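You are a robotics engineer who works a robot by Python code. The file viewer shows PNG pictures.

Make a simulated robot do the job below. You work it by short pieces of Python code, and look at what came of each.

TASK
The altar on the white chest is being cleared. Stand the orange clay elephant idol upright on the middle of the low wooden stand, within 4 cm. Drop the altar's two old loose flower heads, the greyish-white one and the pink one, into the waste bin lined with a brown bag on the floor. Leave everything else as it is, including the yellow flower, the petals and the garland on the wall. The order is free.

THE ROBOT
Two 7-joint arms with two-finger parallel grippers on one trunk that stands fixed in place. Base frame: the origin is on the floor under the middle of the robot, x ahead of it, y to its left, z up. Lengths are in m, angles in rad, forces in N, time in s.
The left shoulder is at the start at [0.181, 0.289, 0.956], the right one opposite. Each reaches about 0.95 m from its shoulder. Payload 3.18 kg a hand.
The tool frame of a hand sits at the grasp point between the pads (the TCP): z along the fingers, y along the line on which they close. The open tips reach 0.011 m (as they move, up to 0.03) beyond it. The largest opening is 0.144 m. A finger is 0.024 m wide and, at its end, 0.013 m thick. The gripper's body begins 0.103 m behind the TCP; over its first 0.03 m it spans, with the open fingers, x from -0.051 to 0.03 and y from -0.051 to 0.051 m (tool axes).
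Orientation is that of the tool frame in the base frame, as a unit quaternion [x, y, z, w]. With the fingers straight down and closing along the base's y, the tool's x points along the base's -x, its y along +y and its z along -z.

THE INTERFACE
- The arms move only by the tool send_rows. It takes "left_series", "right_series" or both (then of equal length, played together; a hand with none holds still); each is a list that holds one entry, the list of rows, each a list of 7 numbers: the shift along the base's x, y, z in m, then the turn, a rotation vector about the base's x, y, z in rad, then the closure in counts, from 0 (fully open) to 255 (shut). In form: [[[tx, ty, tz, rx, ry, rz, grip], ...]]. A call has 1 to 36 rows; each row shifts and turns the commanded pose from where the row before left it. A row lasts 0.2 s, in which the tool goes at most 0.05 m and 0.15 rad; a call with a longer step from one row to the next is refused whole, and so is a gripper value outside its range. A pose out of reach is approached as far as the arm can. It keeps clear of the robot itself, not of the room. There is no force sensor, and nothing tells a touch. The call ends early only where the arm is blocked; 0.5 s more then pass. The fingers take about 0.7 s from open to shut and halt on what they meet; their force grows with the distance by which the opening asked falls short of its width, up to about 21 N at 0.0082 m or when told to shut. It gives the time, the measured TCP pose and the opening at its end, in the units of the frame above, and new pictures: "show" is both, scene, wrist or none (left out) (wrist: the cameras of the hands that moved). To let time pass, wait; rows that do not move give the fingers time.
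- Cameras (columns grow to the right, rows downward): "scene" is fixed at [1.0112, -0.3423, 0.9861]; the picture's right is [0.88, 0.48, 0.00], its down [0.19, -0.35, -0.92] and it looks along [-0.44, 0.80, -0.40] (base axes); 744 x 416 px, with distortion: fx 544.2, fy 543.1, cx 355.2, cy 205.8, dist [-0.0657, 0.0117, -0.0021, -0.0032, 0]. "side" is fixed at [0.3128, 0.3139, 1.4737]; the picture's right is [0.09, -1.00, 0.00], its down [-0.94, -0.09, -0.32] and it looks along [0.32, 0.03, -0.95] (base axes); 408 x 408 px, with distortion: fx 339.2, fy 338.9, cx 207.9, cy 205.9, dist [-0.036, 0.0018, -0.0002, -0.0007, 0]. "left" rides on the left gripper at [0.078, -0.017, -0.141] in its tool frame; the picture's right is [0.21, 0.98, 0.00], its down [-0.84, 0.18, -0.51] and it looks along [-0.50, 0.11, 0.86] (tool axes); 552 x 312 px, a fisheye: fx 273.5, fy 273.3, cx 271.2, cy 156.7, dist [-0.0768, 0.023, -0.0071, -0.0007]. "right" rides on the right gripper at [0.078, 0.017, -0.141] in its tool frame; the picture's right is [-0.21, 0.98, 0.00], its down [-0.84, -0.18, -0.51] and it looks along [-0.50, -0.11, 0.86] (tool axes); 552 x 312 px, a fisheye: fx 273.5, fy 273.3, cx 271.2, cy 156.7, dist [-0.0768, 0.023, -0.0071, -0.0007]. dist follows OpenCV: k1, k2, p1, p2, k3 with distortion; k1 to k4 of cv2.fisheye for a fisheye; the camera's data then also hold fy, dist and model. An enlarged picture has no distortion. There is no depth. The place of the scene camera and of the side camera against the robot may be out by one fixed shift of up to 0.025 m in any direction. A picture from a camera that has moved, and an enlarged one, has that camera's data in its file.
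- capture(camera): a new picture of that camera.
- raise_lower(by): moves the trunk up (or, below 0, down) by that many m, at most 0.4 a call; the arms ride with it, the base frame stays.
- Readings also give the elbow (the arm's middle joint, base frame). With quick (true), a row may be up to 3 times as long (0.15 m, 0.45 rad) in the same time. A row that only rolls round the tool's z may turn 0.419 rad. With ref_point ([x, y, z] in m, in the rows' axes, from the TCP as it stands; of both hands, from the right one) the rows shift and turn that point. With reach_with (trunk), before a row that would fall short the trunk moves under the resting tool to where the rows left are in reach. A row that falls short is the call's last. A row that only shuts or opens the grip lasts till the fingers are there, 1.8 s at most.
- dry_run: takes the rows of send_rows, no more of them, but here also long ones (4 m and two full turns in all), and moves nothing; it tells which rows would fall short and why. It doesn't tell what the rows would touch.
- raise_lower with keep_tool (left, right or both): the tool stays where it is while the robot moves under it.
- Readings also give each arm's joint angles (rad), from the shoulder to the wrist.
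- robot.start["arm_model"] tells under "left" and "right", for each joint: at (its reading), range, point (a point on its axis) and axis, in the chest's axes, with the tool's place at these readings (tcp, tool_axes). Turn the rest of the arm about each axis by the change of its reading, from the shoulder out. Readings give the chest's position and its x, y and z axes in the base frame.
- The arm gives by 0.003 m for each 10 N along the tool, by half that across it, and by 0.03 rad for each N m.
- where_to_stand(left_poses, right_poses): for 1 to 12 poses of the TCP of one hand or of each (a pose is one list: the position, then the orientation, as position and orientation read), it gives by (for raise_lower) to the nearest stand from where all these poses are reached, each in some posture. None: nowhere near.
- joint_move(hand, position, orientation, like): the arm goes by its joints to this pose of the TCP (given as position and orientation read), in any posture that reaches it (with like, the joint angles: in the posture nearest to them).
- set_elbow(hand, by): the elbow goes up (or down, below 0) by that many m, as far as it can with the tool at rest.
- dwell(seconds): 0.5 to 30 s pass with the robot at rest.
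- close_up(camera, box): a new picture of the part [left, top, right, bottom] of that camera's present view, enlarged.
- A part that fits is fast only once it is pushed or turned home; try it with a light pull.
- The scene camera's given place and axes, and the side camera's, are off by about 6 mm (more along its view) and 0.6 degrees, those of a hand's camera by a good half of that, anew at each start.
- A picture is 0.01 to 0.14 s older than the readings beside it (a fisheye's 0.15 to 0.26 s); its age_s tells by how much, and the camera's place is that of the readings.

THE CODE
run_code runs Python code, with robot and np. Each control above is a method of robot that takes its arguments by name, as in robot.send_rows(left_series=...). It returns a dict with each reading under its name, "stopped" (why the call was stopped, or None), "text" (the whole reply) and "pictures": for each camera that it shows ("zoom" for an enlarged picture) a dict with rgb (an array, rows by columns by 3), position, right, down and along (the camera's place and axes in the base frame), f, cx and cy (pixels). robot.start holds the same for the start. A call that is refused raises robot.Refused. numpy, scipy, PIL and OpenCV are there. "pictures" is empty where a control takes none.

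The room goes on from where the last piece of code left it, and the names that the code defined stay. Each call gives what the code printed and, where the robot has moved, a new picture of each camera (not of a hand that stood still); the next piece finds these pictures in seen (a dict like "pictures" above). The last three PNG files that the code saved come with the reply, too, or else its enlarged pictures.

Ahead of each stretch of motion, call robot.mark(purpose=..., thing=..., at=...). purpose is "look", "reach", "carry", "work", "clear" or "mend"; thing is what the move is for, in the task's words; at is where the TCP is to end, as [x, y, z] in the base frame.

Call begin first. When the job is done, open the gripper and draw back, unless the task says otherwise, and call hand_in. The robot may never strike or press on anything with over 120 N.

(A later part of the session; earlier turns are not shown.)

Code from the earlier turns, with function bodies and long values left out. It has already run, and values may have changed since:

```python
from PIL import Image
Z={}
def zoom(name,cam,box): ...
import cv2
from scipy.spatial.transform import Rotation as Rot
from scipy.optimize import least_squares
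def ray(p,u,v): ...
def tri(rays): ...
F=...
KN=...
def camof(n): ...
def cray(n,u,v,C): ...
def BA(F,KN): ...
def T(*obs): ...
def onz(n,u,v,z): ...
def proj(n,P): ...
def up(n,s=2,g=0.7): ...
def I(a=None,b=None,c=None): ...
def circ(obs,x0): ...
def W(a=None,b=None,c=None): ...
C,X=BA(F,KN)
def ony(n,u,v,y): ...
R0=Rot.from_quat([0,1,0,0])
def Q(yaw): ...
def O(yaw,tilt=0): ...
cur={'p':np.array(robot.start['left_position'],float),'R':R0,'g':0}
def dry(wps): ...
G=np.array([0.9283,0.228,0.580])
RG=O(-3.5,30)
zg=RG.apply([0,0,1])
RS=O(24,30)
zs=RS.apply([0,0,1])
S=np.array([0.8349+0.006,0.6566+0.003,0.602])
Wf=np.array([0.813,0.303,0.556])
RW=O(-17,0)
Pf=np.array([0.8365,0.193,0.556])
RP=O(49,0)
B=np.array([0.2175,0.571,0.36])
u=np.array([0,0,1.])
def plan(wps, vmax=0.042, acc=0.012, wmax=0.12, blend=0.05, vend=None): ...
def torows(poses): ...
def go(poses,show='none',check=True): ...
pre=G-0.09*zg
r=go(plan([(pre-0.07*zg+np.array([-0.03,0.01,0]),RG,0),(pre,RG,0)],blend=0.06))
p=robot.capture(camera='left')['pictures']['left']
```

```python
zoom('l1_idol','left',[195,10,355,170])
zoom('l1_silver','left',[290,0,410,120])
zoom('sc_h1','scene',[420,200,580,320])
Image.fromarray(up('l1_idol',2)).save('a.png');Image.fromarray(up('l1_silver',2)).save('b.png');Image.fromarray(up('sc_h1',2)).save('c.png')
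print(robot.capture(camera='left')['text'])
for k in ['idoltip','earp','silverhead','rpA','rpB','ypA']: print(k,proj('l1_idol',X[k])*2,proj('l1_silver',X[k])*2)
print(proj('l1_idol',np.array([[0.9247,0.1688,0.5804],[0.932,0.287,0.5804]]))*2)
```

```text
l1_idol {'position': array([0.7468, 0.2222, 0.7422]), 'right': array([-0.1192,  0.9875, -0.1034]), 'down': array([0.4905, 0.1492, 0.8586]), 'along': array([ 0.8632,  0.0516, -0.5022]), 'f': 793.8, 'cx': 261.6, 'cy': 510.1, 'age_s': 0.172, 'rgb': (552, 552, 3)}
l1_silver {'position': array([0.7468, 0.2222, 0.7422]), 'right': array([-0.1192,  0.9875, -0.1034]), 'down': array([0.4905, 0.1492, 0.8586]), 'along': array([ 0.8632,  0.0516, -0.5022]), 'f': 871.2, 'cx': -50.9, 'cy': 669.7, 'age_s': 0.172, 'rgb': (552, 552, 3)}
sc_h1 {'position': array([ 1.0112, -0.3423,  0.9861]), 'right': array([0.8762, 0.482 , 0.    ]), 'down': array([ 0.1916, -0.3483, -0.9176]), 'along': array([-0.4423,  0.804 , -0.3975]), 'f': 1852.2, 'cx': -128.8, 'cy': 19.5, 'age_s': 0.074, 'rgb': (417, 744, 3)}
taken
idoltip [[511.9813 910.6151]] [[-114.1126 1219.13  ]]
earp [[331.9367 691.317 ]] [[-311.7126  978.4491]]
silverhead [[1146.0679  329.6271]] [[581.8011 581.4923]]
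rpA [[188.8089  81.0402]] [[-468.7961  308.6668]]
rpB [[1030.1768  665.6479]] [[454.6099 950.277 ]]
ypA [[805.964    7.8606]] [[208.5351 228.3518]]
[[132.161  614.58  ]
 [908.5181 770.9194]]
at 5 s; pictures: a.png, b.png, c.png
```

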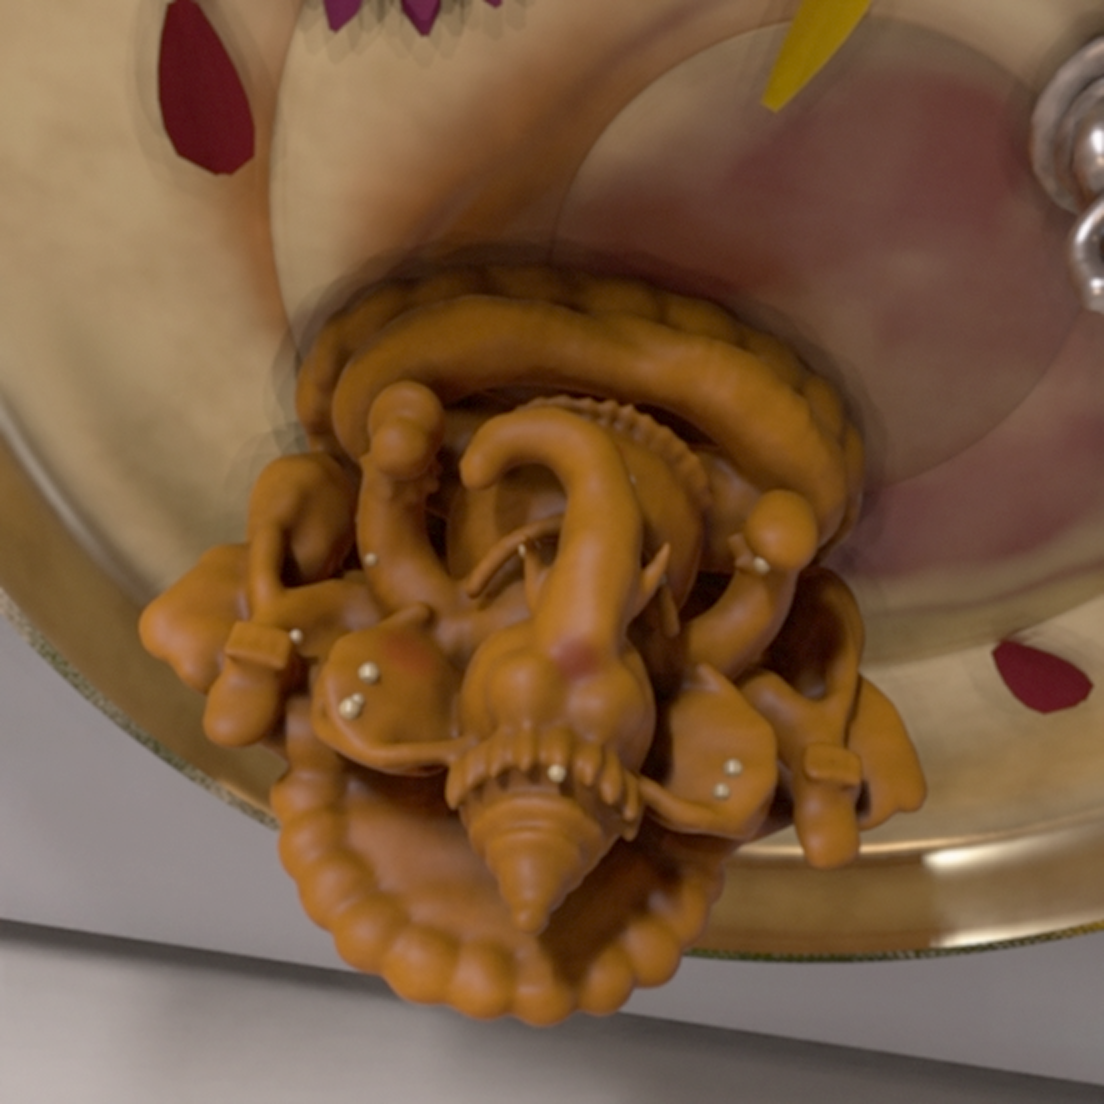

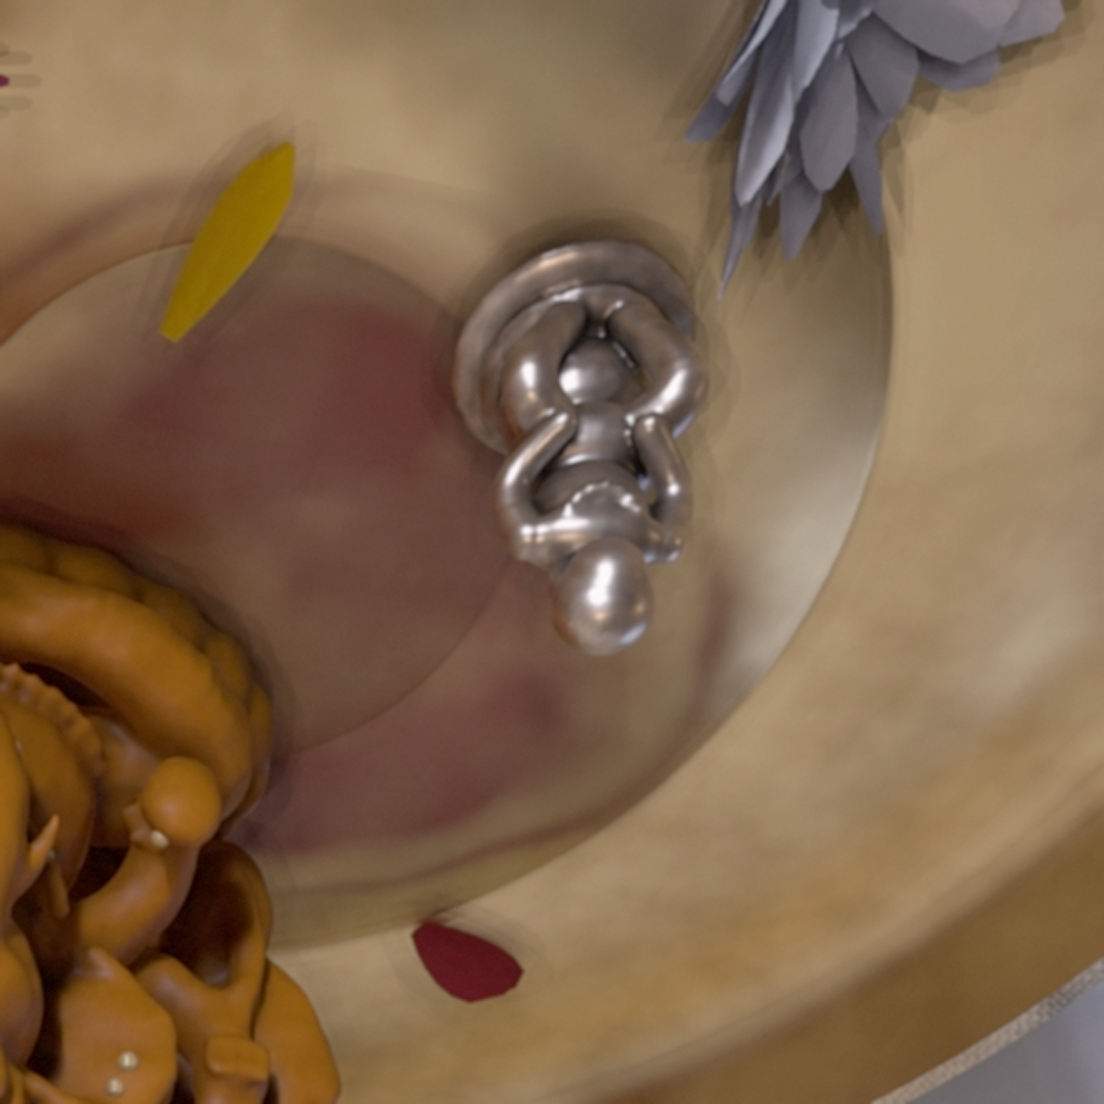

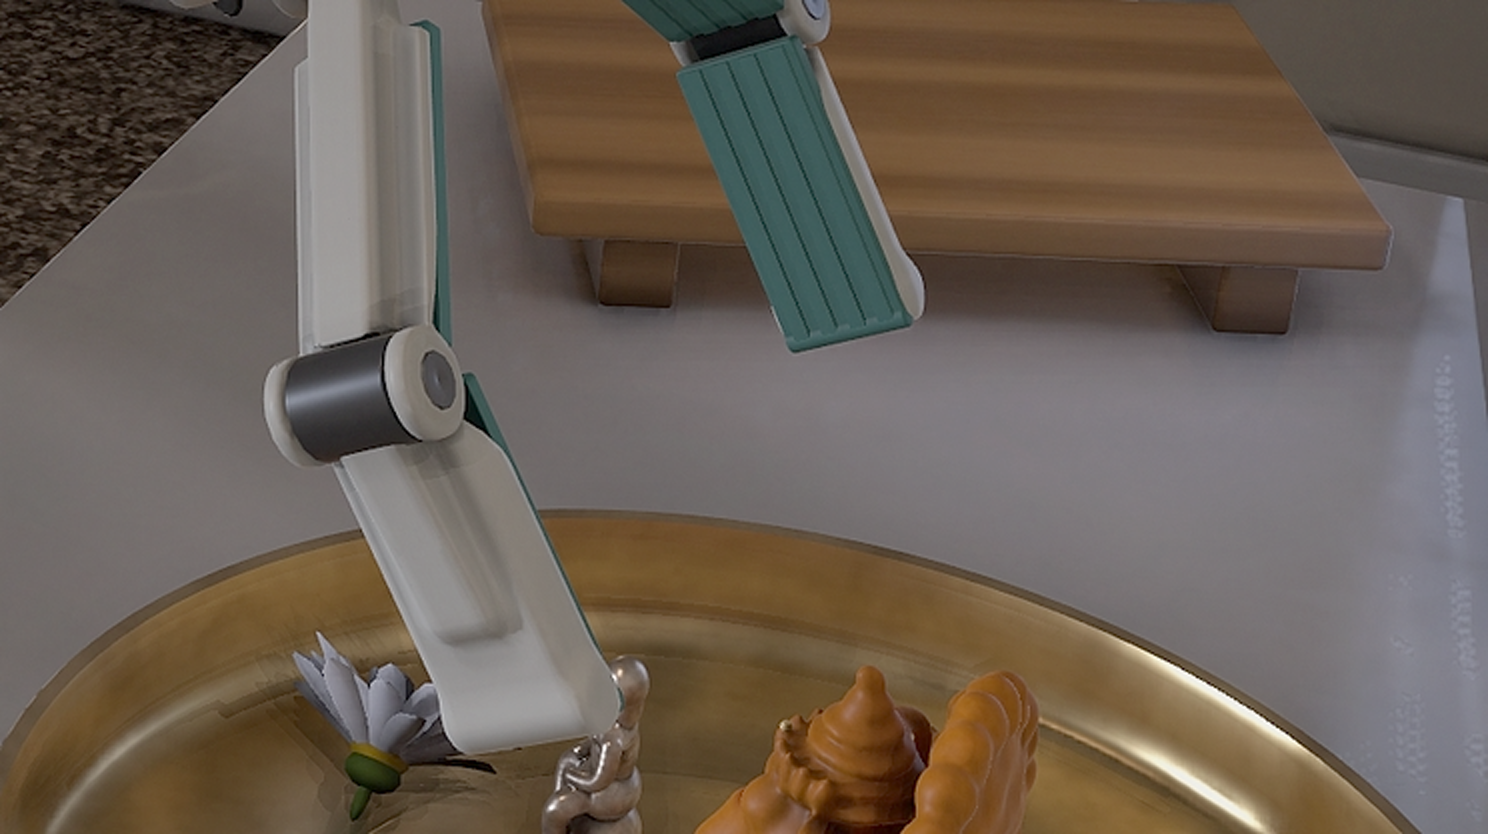

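```python
p1=np.array(r['left_position']); R1=Rot.from_quat(r['left_orientation'])
F['idoltip'].append(('l1_idol',529/2,925/2)); F['earp'].append(('l1_idol',350/2,708/2))
F['silverhead'].append(('l1_silver',603/2,603/2)); F['rpA'].append(('l1_idol',205/2,95/2)); F['rpB'].append(('l1_silver',466/2,963/2)); F['ypA'].append(('l1_silver',232/2,238/2))
F['crownp']=[('sc_idol2',335,60.5),('sd_idol2',520/2.5,442/2.5),('l1_idol',556/2,773/2)]
F['wingR']=[('sd_idol2',841/2.5,475/2.5),('l1_idol',141/2,628/2)]
F['wingL']=[('sd_idol2',186/2.5,388/2.5),('l1_idol',924/2,795/2)]
F['earL']=[('sd_idol2',381/2.5,412/2.5),('l1_idol',721/2,791/2)]
KN2=KN+[('sc_h1',853/2,338/2,p1+R1.apply([0,0.072,0.011])),('l1_0',948.5/2.5,412/2.5,p1+R1.apply([0,0.072,0.011])),('l1_0',402.5/2.5,311/2.5,p1+R1.apply([0,-0.072,0.011]))]
C,X=BA(F,KN2)
print(X['wingL']-X['wingR'],(X['wingL']+X['wingR'])/2)
```

```text
cost 20.446363503515677 
 [[ 0.0029  0.0134 -0.0106 -0.0041 -0.0044  0.0101]
 [-0.0043  0.0051 -0.0097 -0.0043 -0.0025 -0.0008]
 [-0.0036 -0.0036  0.0047 -0.0054 -0.0002  0.    ]
 [-0.0011  0.0015  0.0019 -0.0017 -0.0025 -0.0022]] [-0.0006  0.0085 -0.0095]
ypA [0.8572 0.2479 0.5236] [0.0003, 0.0003, 0.0009, 0.0013, 0.0]
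rpA [0.8812 0.1676 0.5242] [0.0003, 0.0008, 0.0005, 0.0003]
rpB [0.9626 0.3194 0.5252] [0.0002, 0.0006, 0.0003, 0.0002]
ypB [0.9877 0.2844 0.5244] [0.0001, 0.0005, 0.0004]
ypC [0.7901 0.2137 0.5235] [0.0001, 0.0003]
pink [0.8395 0.1923 0.5309] [0.0002, 0.0001, 0.0002]
silverhead [0.8639 0.2911 0.5681] [0.0001, 0.0013, 0.0008, 0.0002]
idoltip [0.9203 0.2279 0.6251] [0.0004, 0.0005, 0.0002]
standNR [0.7662 0.5417 0.5412] [0.0017, 0.0008, 0.0009]
standFR [0.9652 0.631  0.5444] [0.0003, 0.0005, 0.0005]
standFL [0.9064 0.7662 0.544 ] [0.0001, 0.0002, 0.0002]
standNL [0.7051 0.6781 0.5421] [0.0006, 0.0004]
chestNL [0.6395 0.7407 0.5062] [0.0016, 0.001]
chestNR [ 0.6408 -0.0482  0.5054] [0.0006, 0.0031, 0.005]
stem [0.814  0.283  0.5228] [0.0001, 0.0001, 0.0002]
earp [0.9155 0.2002 0.5982] [0.0001, 0.0003, 0.0006, 0.0001]
crownp [0.9077 0.2282 0.6098] [0.0001, 0.0001, 0.0]
wingR [0.9274 0.1672 0.5796] [0.0005, 0.0001]
wingL [0.9335 0.2857 0.5821] [0.0008, 0.0001]
earL [0.9191 0.2517 0.5992] [0.0003, 0.0]
sc_hands 0.0002
sc_hands 0.0009
sc_hands 0.0005
sc_hands 0.0016
sd_rh 0.0009
sd_lh 0.0007
sc_h1 0.0025
l1_0 0.001
l1_0 0.0006
[0.0061 0.1185 0.0024] [0.9305 0.2264 0.5809]
at 5 s; pictures: none, as the robot has not moved
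```

```python
G=np.array([0.9295,0.2282,0.580])
ps=plan([(G,RG,0)],vmax=0.022,acc=0.008)
ps+=[(G,RG,0),(G,RG,255)]
r=go(ps)
zoom('sc_h2','scene',[440,250,620,400])
zoom('l2','left',[130,60,420,260])
Image.fromarray(up('sc_h2',2)).save('a.png');Image.fromarray(up('l2',2)).save('b.png')
```

```text
9 rows
time_s: 8.3
left_position: [0.9299, 0.2289, 0.5797]
left_orientation: [0.03, 0.965, -0.007, 0.259]
left_grip_width: 0.1189
left_joint angles: [1.702, 0.267, -0.805, 0.988, 0.988, -1.419, 0.824]
left_elbow: [0.4936, 0.3644, 0.7808]
right_position: [0.5721, 0.0049, 0.7881]
right_orientation: [0.0, 1.0, -0.001, 0.001]
right_grip_width: 0.1442
right_joint angles: [2.571, 0.197, -1.665, 1.758, -1.85, 1.792, -2.164]
right_elbow: [0.5307, -0.3284, 1.0599]
left joints allow a turn about the tool's z of: [3.84, -2.793]
trunk travel left (down, up): [-0.05, 0.319]
chest position: [0.1649, -0.0002, 0.9686]
chest axes: [[0.7627, 0.0, -0.6467], [0.0, 1.0, 0.0], [0.6467, 0.0, 0.7627]]
stopped None err [ 0.0004  0.0007 -0.0003] [ 0.002  -0.0009 -0.0005]
sc_h2 {'position': array([ 1.0112, -0.3423,  0.9861]), 'right': array([0.8762, 0.482 , 0.    ]), 'down': array([ 0.1916, -0.3483, -0.9176]), 'along': array([-0.4423,  0.804 , -0.3975]), 'f': 1450.9, 'cx': -105.9, 'cy': -118.6, 'age_s': 0.097, 'rgb': (417, 744, 3)}
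l2 {'position': array([0.7902, 0.2215, 0.6631]), 'right': array([-0.1186,  0.9873, -0.1058]), 'down': array([0.4846, 0.1505, 0.8617]), 'along': array([ 0.8667,  0.0509, -0.4963]), 'f': 426.3, 'cx': 266.5, 'cy': 268.7, 'age_s': 0.161, 'rgb': (552, 552, 3)}
at 8 s; pictures: scene, left, side, l2.png, a.png, b.png
```

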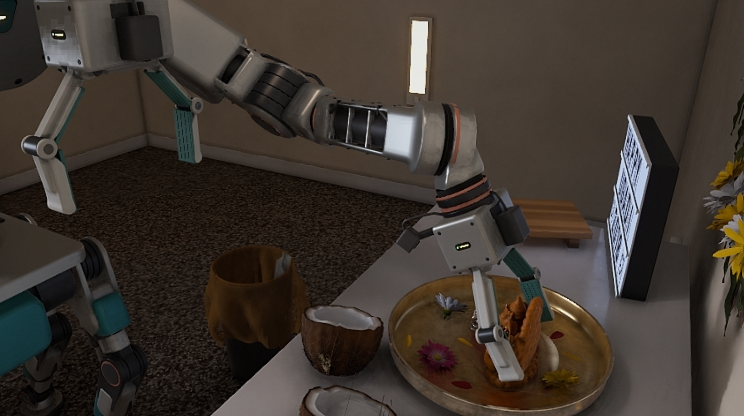

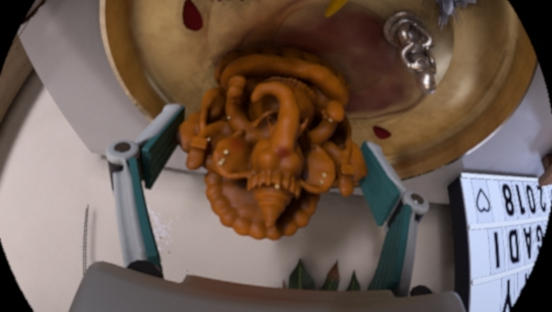

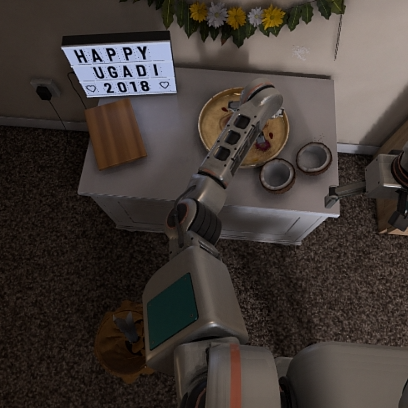

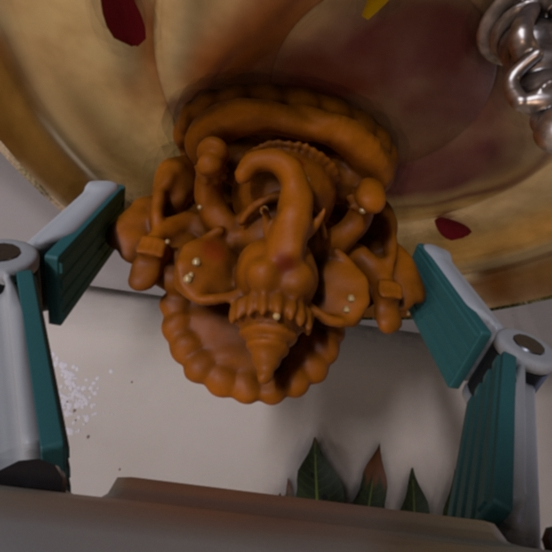

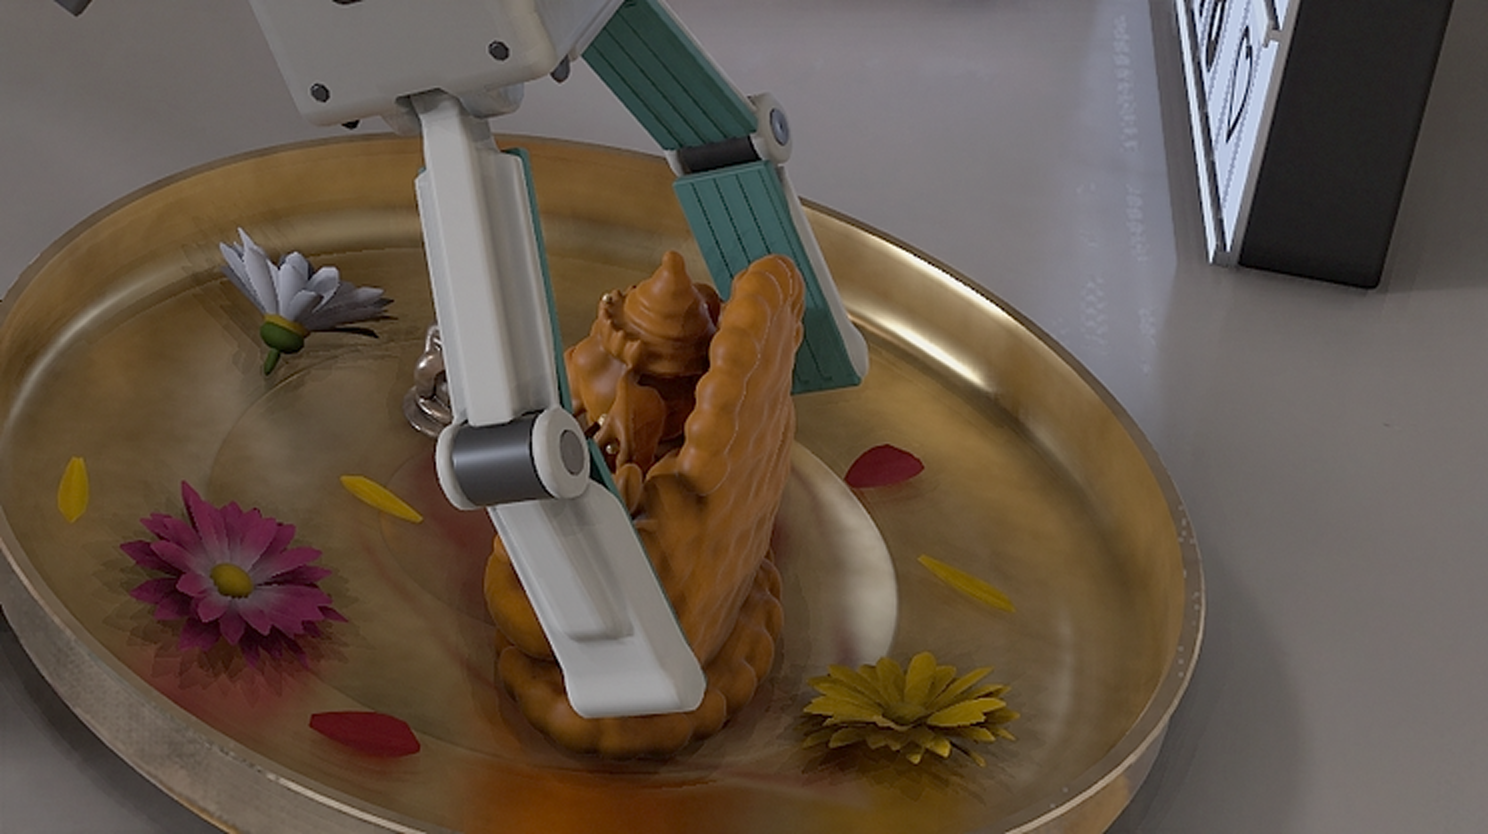

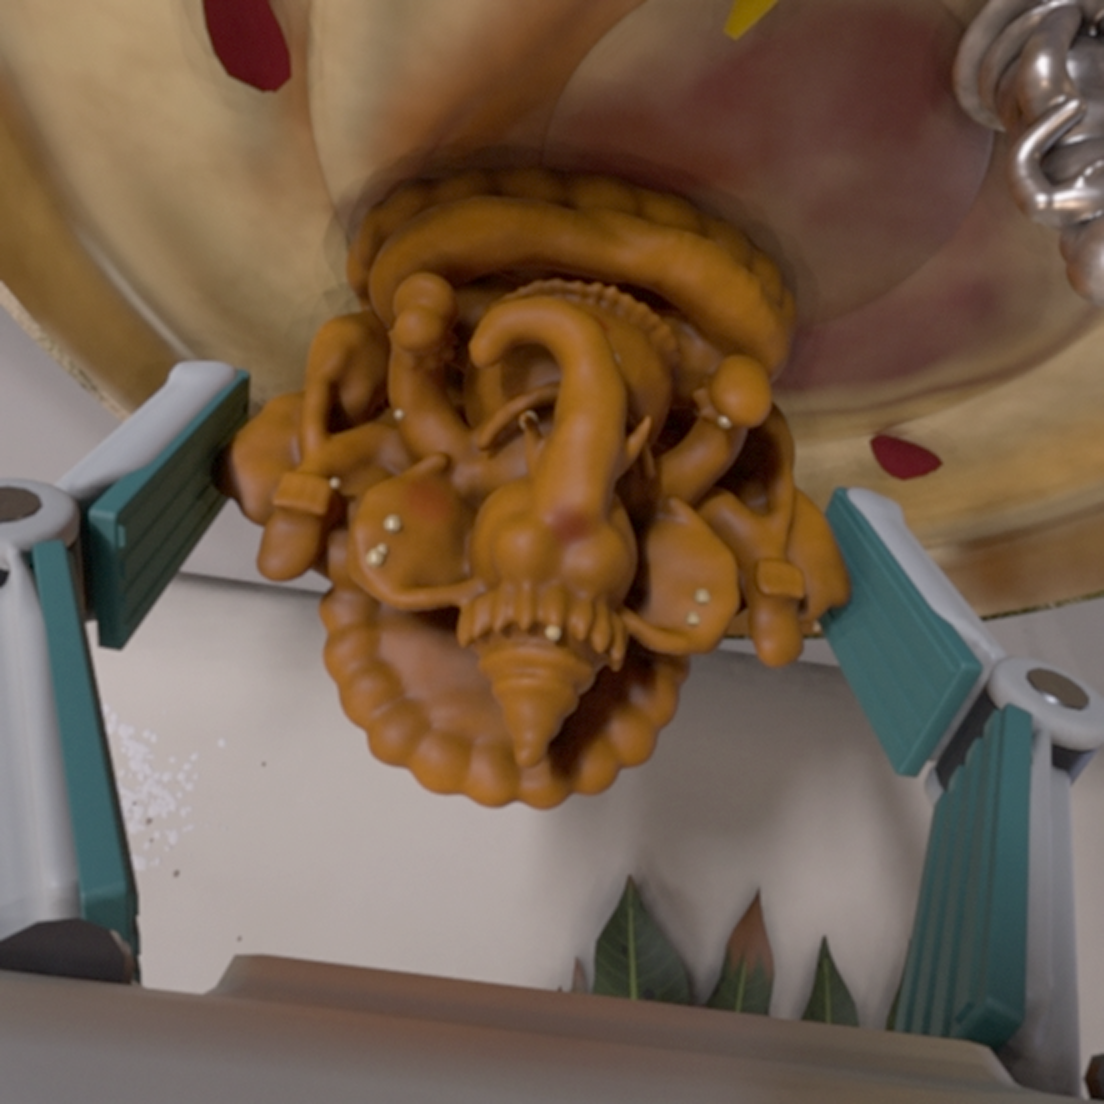

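```python
print('sign bottom',T(('l1_0',1085/2.5,357/2.5),('side0',177,93),('scene0',617,296)),'top',T(('l1_0',1120/2.5,713/2.5),('side0',171,42),('scene0',649,163)))
print('far top',T(('side0',62,47),('scene0',629,115)))
stand=np.mean([X[k] for k in ['standNR','standFR','standFL','standNL']],axis=0); print('stand',stand)
gp=np.array(r['left_position']); gR=Rot.from_quat(r['left_orientation'])
robot.mark(purpose='carry',thing='orange clay elephant idol',at=[0.843,0.657,0.601])
r=go(plan([(G+0.055*u,RG,255)],vmax=0.02,acc=0.008))
zoom('sc_h3','scene',[440,230,620,400])
zoom('l3','left',[130,60,420,260])
Image.fromarray(up('sc_h3',2)).save('a.png');Image.fromarray(up('l3',2)).save('b.png')
```

```text
sign bottom (array([1.0243, 0.4857, 0.5107]), array([0.0008, 0.0018, 0.0019])) top (array([1.0263, 0.4843, 0.7305]), array([0.0007, 0.0012, 0.0017]))
far top (array([0.9808, 0.7808, 0.7302]), array([0.0009, 0.0009]))
stand [0.8357 0.6542 0.5429]
6 rows
time_s: 10.8
left_position: [0.9295, 0.2279, 0.6353]
left_orientation: [0.029, 0.966, -0.009, 0.258]
left_grip_width: 0.0548
left_joint angles: [1.747, 0.279, -0.761, 1.068, 1.054, -1.576, 0.885]
left_elbow: [0.5005, 0.3715, 0.7953]
right_position: [0.5721, 0.0049, 0.7879]
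right_orientation: [0.0, 1.0, -0.001, 0.001]
right_grip_width: 0.1436
right_joint angles: [2.571, 0.195, -1.665, 1.758, -1.85, 1.792, -2.164]
right_elbow: [0.5307, -0.3284, 1.0599]
left joints allow a turn about the tool's z of: [4.014, -2.618]
trunk travel left (down, up): [-0.05, 0.319]
chest position: [0.1649, -0.0002, 0.9686]
chest axes: [[0.7627, 0.0, -0.6468], [0.0, 1.0, 0.0001], [0.6468, 0.0, 0.7627]]
stopped None err [ 0.     -0.0003  0.0003] [-0.0023  0.0017  0.0004]
sc_h3 {'position': array([ 1.0112, -0.3423,  0.9861]), 'right': array([0.8762, 0.482 , 0.    ]), 'down': array([ 0.1916, -0.3483, -0.9176]), 'along': array([-0.4423,  0.804 , -0.3975]), 'f': 1286.0, 'cx': -51.5, 'cy': -57.7, 'age_s': 0.069, 'rgb': (417, 744, 3)}
l3 {'position': array([0.7906, 0.2199, 0.7182]), 'right': array([-0.1199,  0.9872, -0.1055]), 'down': array([0.4868, 0.151 , 0.8604]), 'along': array([ 0.8653,  0.0518, -0.4986]), 'f': 426.3, 'cx': 266.5, 'cy': 268.7, 'age_s': 0.167, 'rgb': (552, 552, 3)}
at 11 s; pictures: scene, left, side, l3.png, a.png, b.png
```

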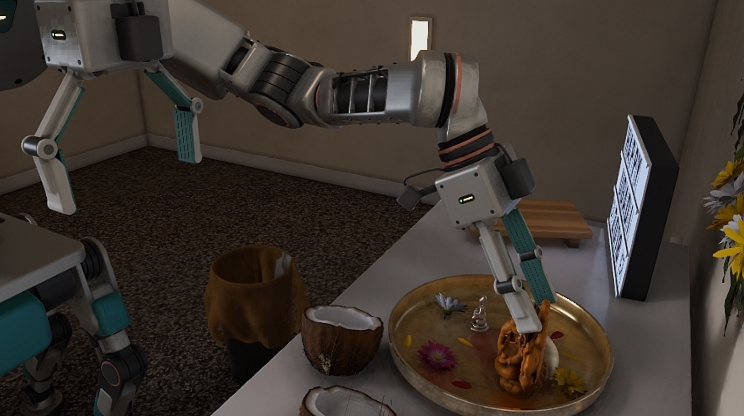

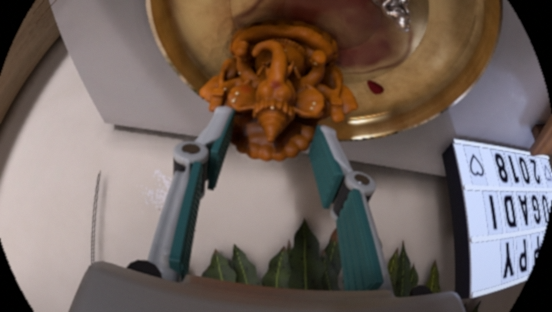

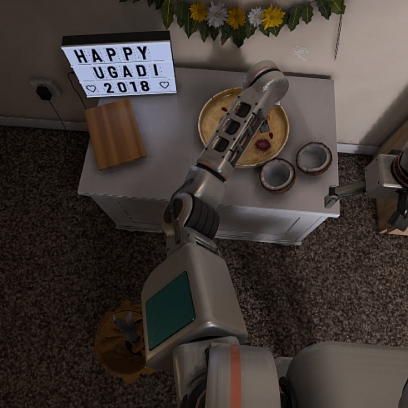

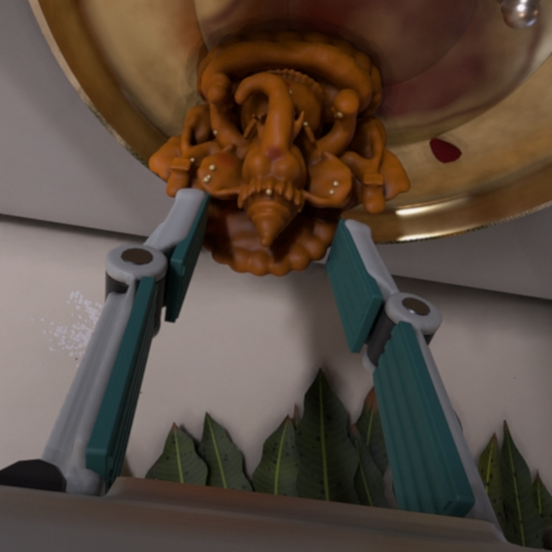

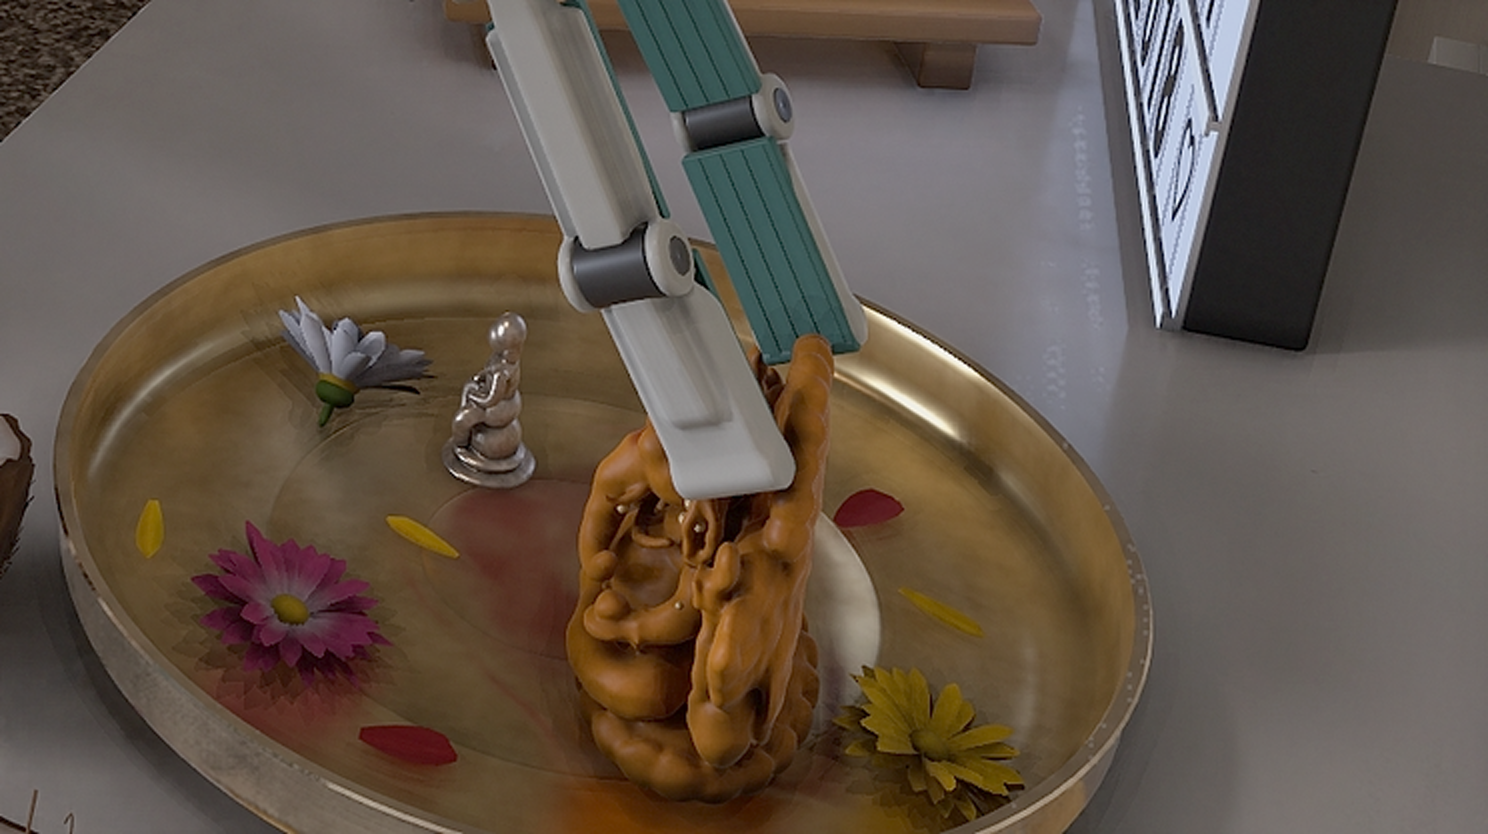

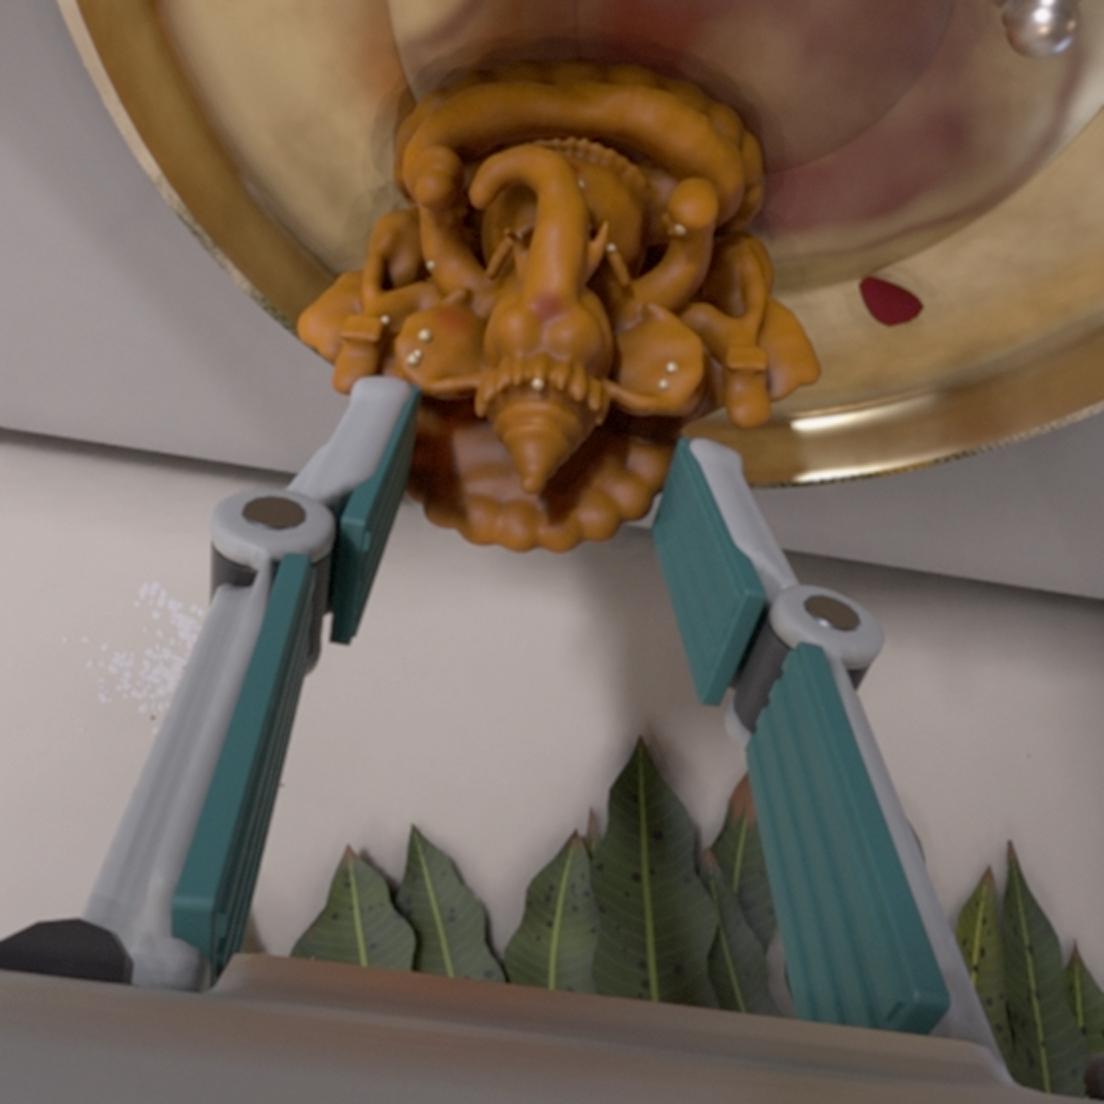

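```python
zoom('sc_i3','scene',[480,290,600,410])
zoom('l3i','left',[195,10,365,170])
zoom('sd_i3','side',[215,85,295,165])
Image.fromarray(up('sc_i3',2)).save('a.png');Image.fromarray(up('l3i',2)).save('b.png');Image.fromarray(up('sd_i3',2)).save('c.png')
```

```text
sc_i3 {'position': array([ 1.0112, -0.3423,  0.9861]), 'right': array([0.8762, 0.482 , 0.    ]), 'down': array([ 0.1916, -0.3483, -0.9176]), 'along': array([-0.4423,  0.804 , -0.3975]), 'f': 1805.2, 'cx': -255.2, 'cy': -282.2, 'age_s': 0.069, 'rgb': (417, 744, 3)}
l3i {'position': array([0.7906, 0.2199, 0.7182]), 'right': array([-0.1199,  0.9872, -0.1055]), 'down': array([0.4868, 0.151 , 0.8604]), 'along': array([ 0.8653,  0.0518, -0.4986]), 'f': 741.5, 'cx': 244.4, 'cy': 497.5, 'age_s': 0.167, 'rgb': (552, 552, 3)}
sd_i3 {'position': array([0.3128, 0.3139, 1.4737]), 'right': array([ 0.0921, -0.9957,  0.    ]), 'down': array([-0.9432, -0.0873, -0.3205]), 'along': array([ 0.3192,  0.0295, -0.9472]), 'f': 1709.8, 'cx': -35.4, 'cy': 614.2, 'age_s': 0.071, 'rgb': (408, 408, 3)}
at 11 s; pictures: a.png, b.png, c.png
```

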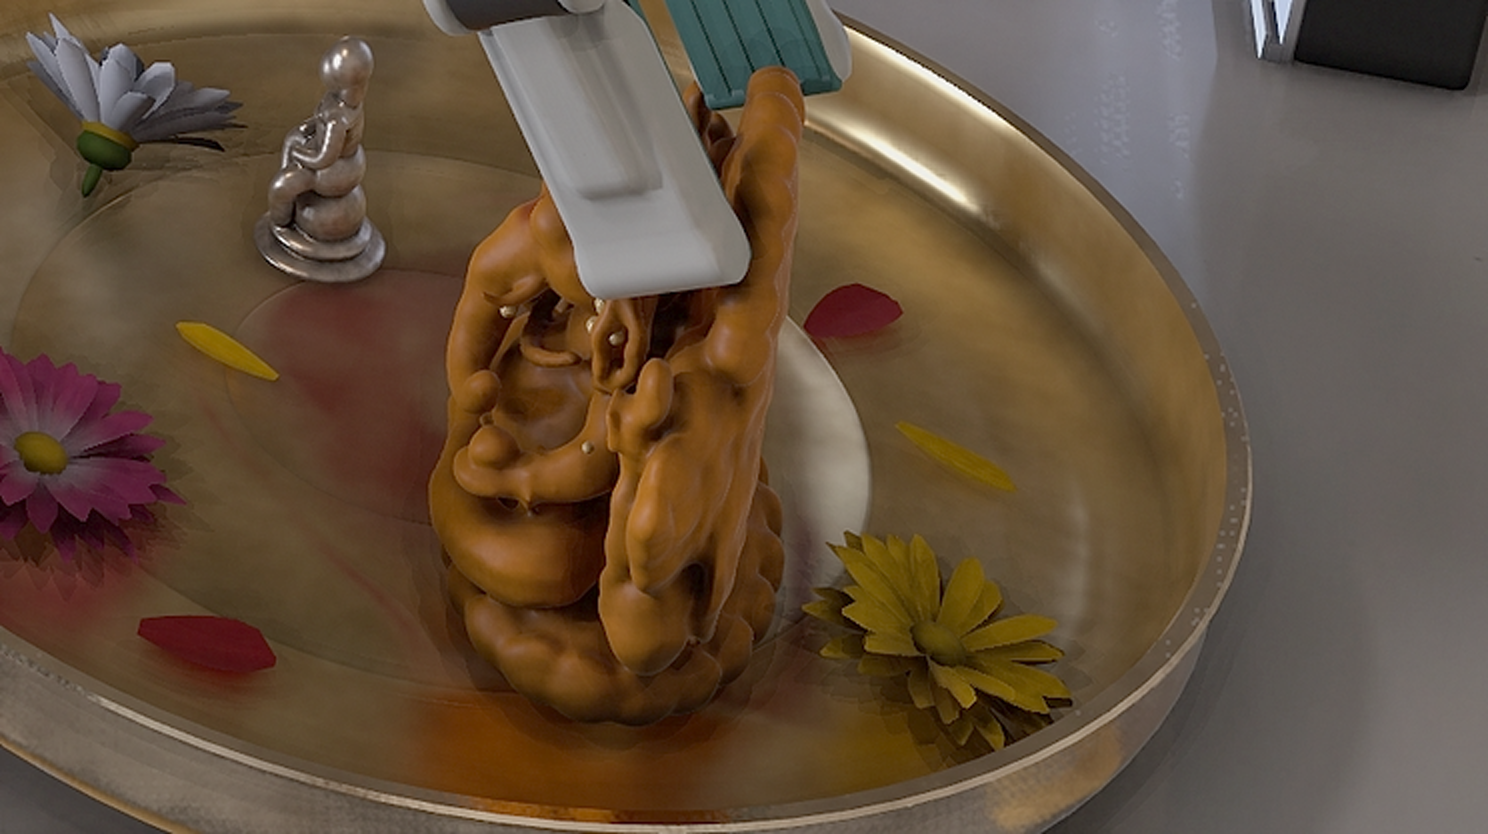

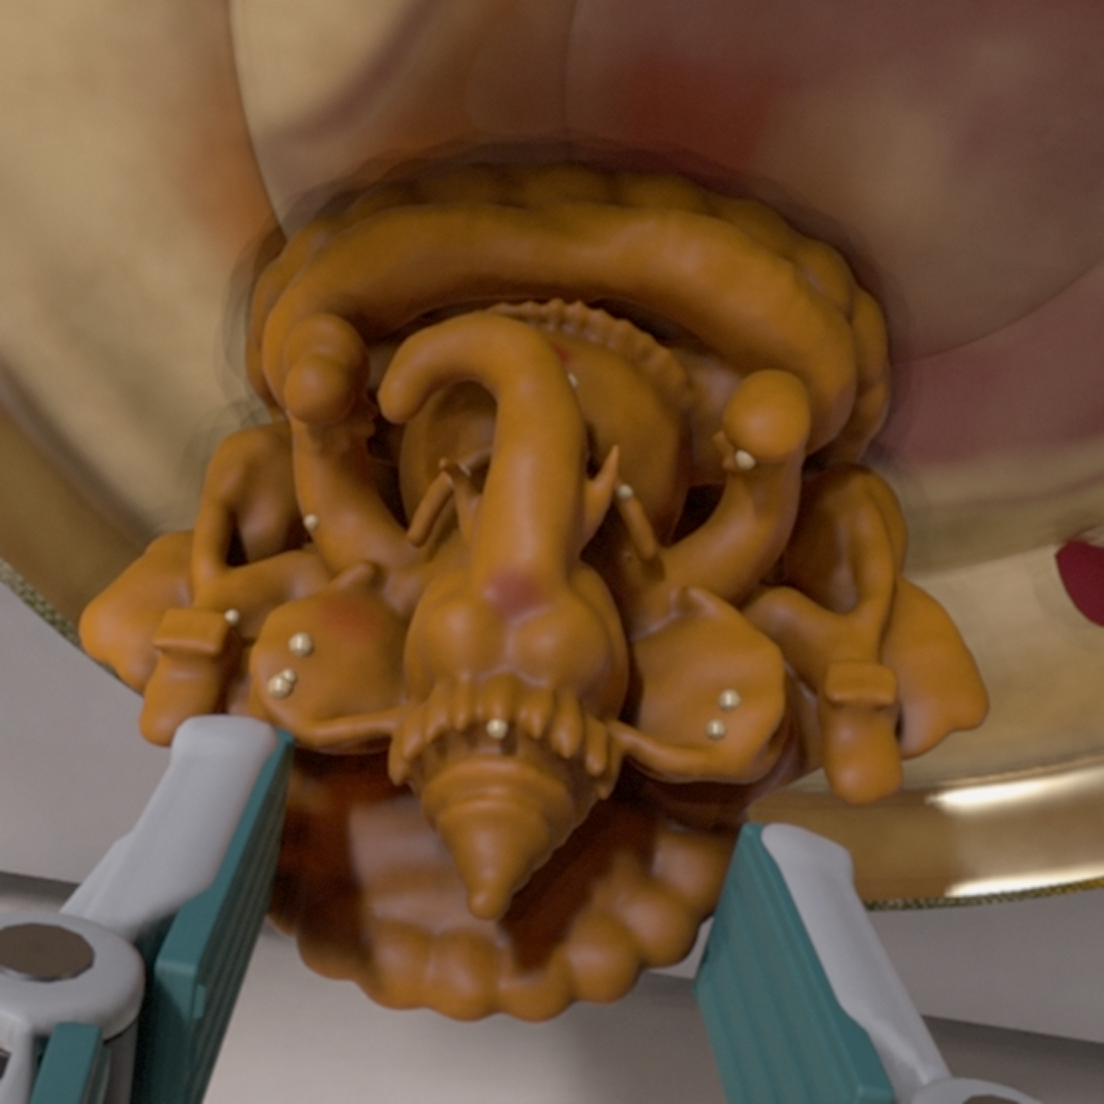

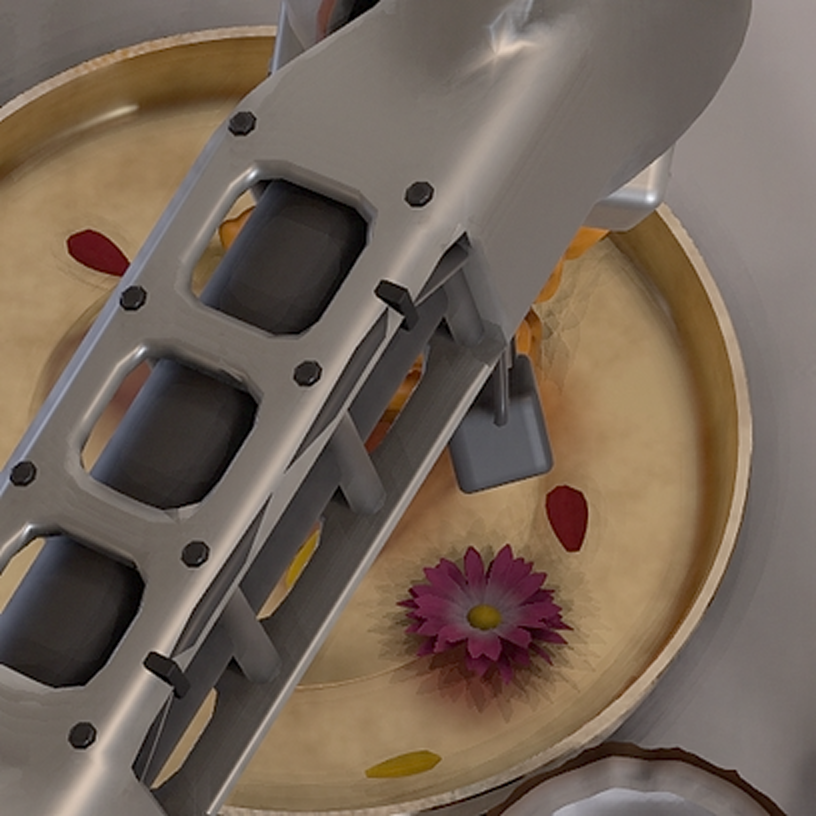

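```python
LM={'tip':X['idoltip'],'crown':X['crownp'],'earp':X['earp'],'earL':X['earL'],'wingR':X['wingR'],'wingL':X['wingL']}
def TT(sd=None,l1=None,sc=None,ri=None):
    o=[]
    if sd:o.append(('sd_idol2',sd[0]/2.5,sd[1]/2.5))
    if l1:o.append(('l1_idol',l1[0]/2,l1[1]/2))
    if sc:o.append(('sc_idol2',sc[0]/2,sc[1]/2))
    if ri:o.append(('r_idol',ri[0]/1.6,ri[1]/1.6))
    a,e=T(*o); print(a,e); return a
LM['earR2']=TT((657,479),(368,672),None,(385,497))
LM['earL2']=TT((372,427),(733,767))
LM['armR']=TT((656,546),(371,559),None,(317,419))
LM['upR']=TT((715,491),(296,635),(647,462),(304,487))
LM['handL']=TT((351,572),(761,565),None,(593,343))
LM['earO']=TT(None,None,(675,337),(361,520))
LM['tusk']=TT(None,(521,550),(593,305),(455,383))
base0=np.array([0.9235,0.227,0.522])
def pose(obs):
    def res(x):
        R=Rot.from_rotvec(x[3:]); r=[]
        for k,n,u_,v_ in obs:
            P=base0+x[:3]+R.apply(LM[k]-base0); o,d=cray(n,u_/2,v_/2,C); r+=list(np.cross(P-o,d))
        return np.array(r)*1000
    s=least_squares(res,np.zeros(6)); print('shift',s.x[:3],'rot deg',np.degrees(s.x[3:]),'rms mm',np.sqrt(np.mean(s.fun**2))); return s.x
o2=[('tip',530,760),('crown',553,632),('earp',376,557),('earR2',393,523),('earL',692,620),('earL2',702,597),('armR',399,413),('upR',335,483),('handL',724,421)]
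x2=pose([(k,'l2',a,b) for k,a,b in o2]+[('tip','sc_h2',671,253),('crown','sc_h2',607,298),('earO','sc_h2',612,449)])
o3=[('tip',487,912),('crown',497,729),('earp',279,686),('earR2',301,643),('earL',716,730),('earL2',729,699),('armR',311,521),('upR',232,616),('handL',745,460)]
x3=pose([(k,'l3i',a,b) for k,a,b in o3]+[('armR','sc_i3',587,447),('earO','sc_i3',616,339),('tusk','sc_i3',507,311)])
print('yellow before',onz('sc_idol2',550,356,0.531),'now',onz('sc_i3',938/2,643/2,0.531))
zoom('sc_y3','scene',[530,355,600,405]); Image.fromarray(up('sc_y3',2,0.6)).save('a.png')
im=Z['sc_idol2']['rgb'][280:417,450:660]; Image.fromarray(cv2.resize((255*(im/255.)**0.6).astype(np.uint8),None,fx=6,fy=6,interpolation=cv2.INTER_CUBIC)).save('b.png')
```

```text
[0.915  0.2015 0.5922] [0.0004 0.0003 0.0007]
[0.9184 0.2531 0.5954] [0. 0.]
[0.9166 0.1983 0.5695] [0.0005 0.0005 0.0005]
[0.9209 0.1892 0.5806] [0.0003 0.0015 0.004  0.0022]
[0.9066 0.253  0.5686] [0.0006 0.0002 0.0007]
[0.9188 0.1958 0.5946] [0. 0.]
[0.9015 0.2199 0.5787] [0.0002 0.0002 0.0003]
shift [-0.0031  0.0004 -0.0009] rot deg [-0.4428  1.6017  1.4883] rms mm 0.4652099802052044
shift [ 0.0117 -0.0021 -0.0007] rot deg [ 1.0434 -0.6856 12.7344] rms mm 0.48864336040698997
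yellow before [0.9837 0.2234 0.531 ] now [0.9937 0.222  0.531 ]
sc_y3 {'position': array([ 1.0112, -0.3423,  0.9861]), 'right': array([0.8762, 0.482 , 0.    ]), 'down': array([ 0.1916, -0.3483, -0.9176]), 'along': array([-0.4423,  0.804 , -0.3975]), 'f': 4241.9, 'cx': -1303.9, 'cy': -1185.1, 'age_s': 0.069, 'rgb': (417, 744, 3)}
at 11 s; pictures: sc_y3.png, a.png, b.png
```

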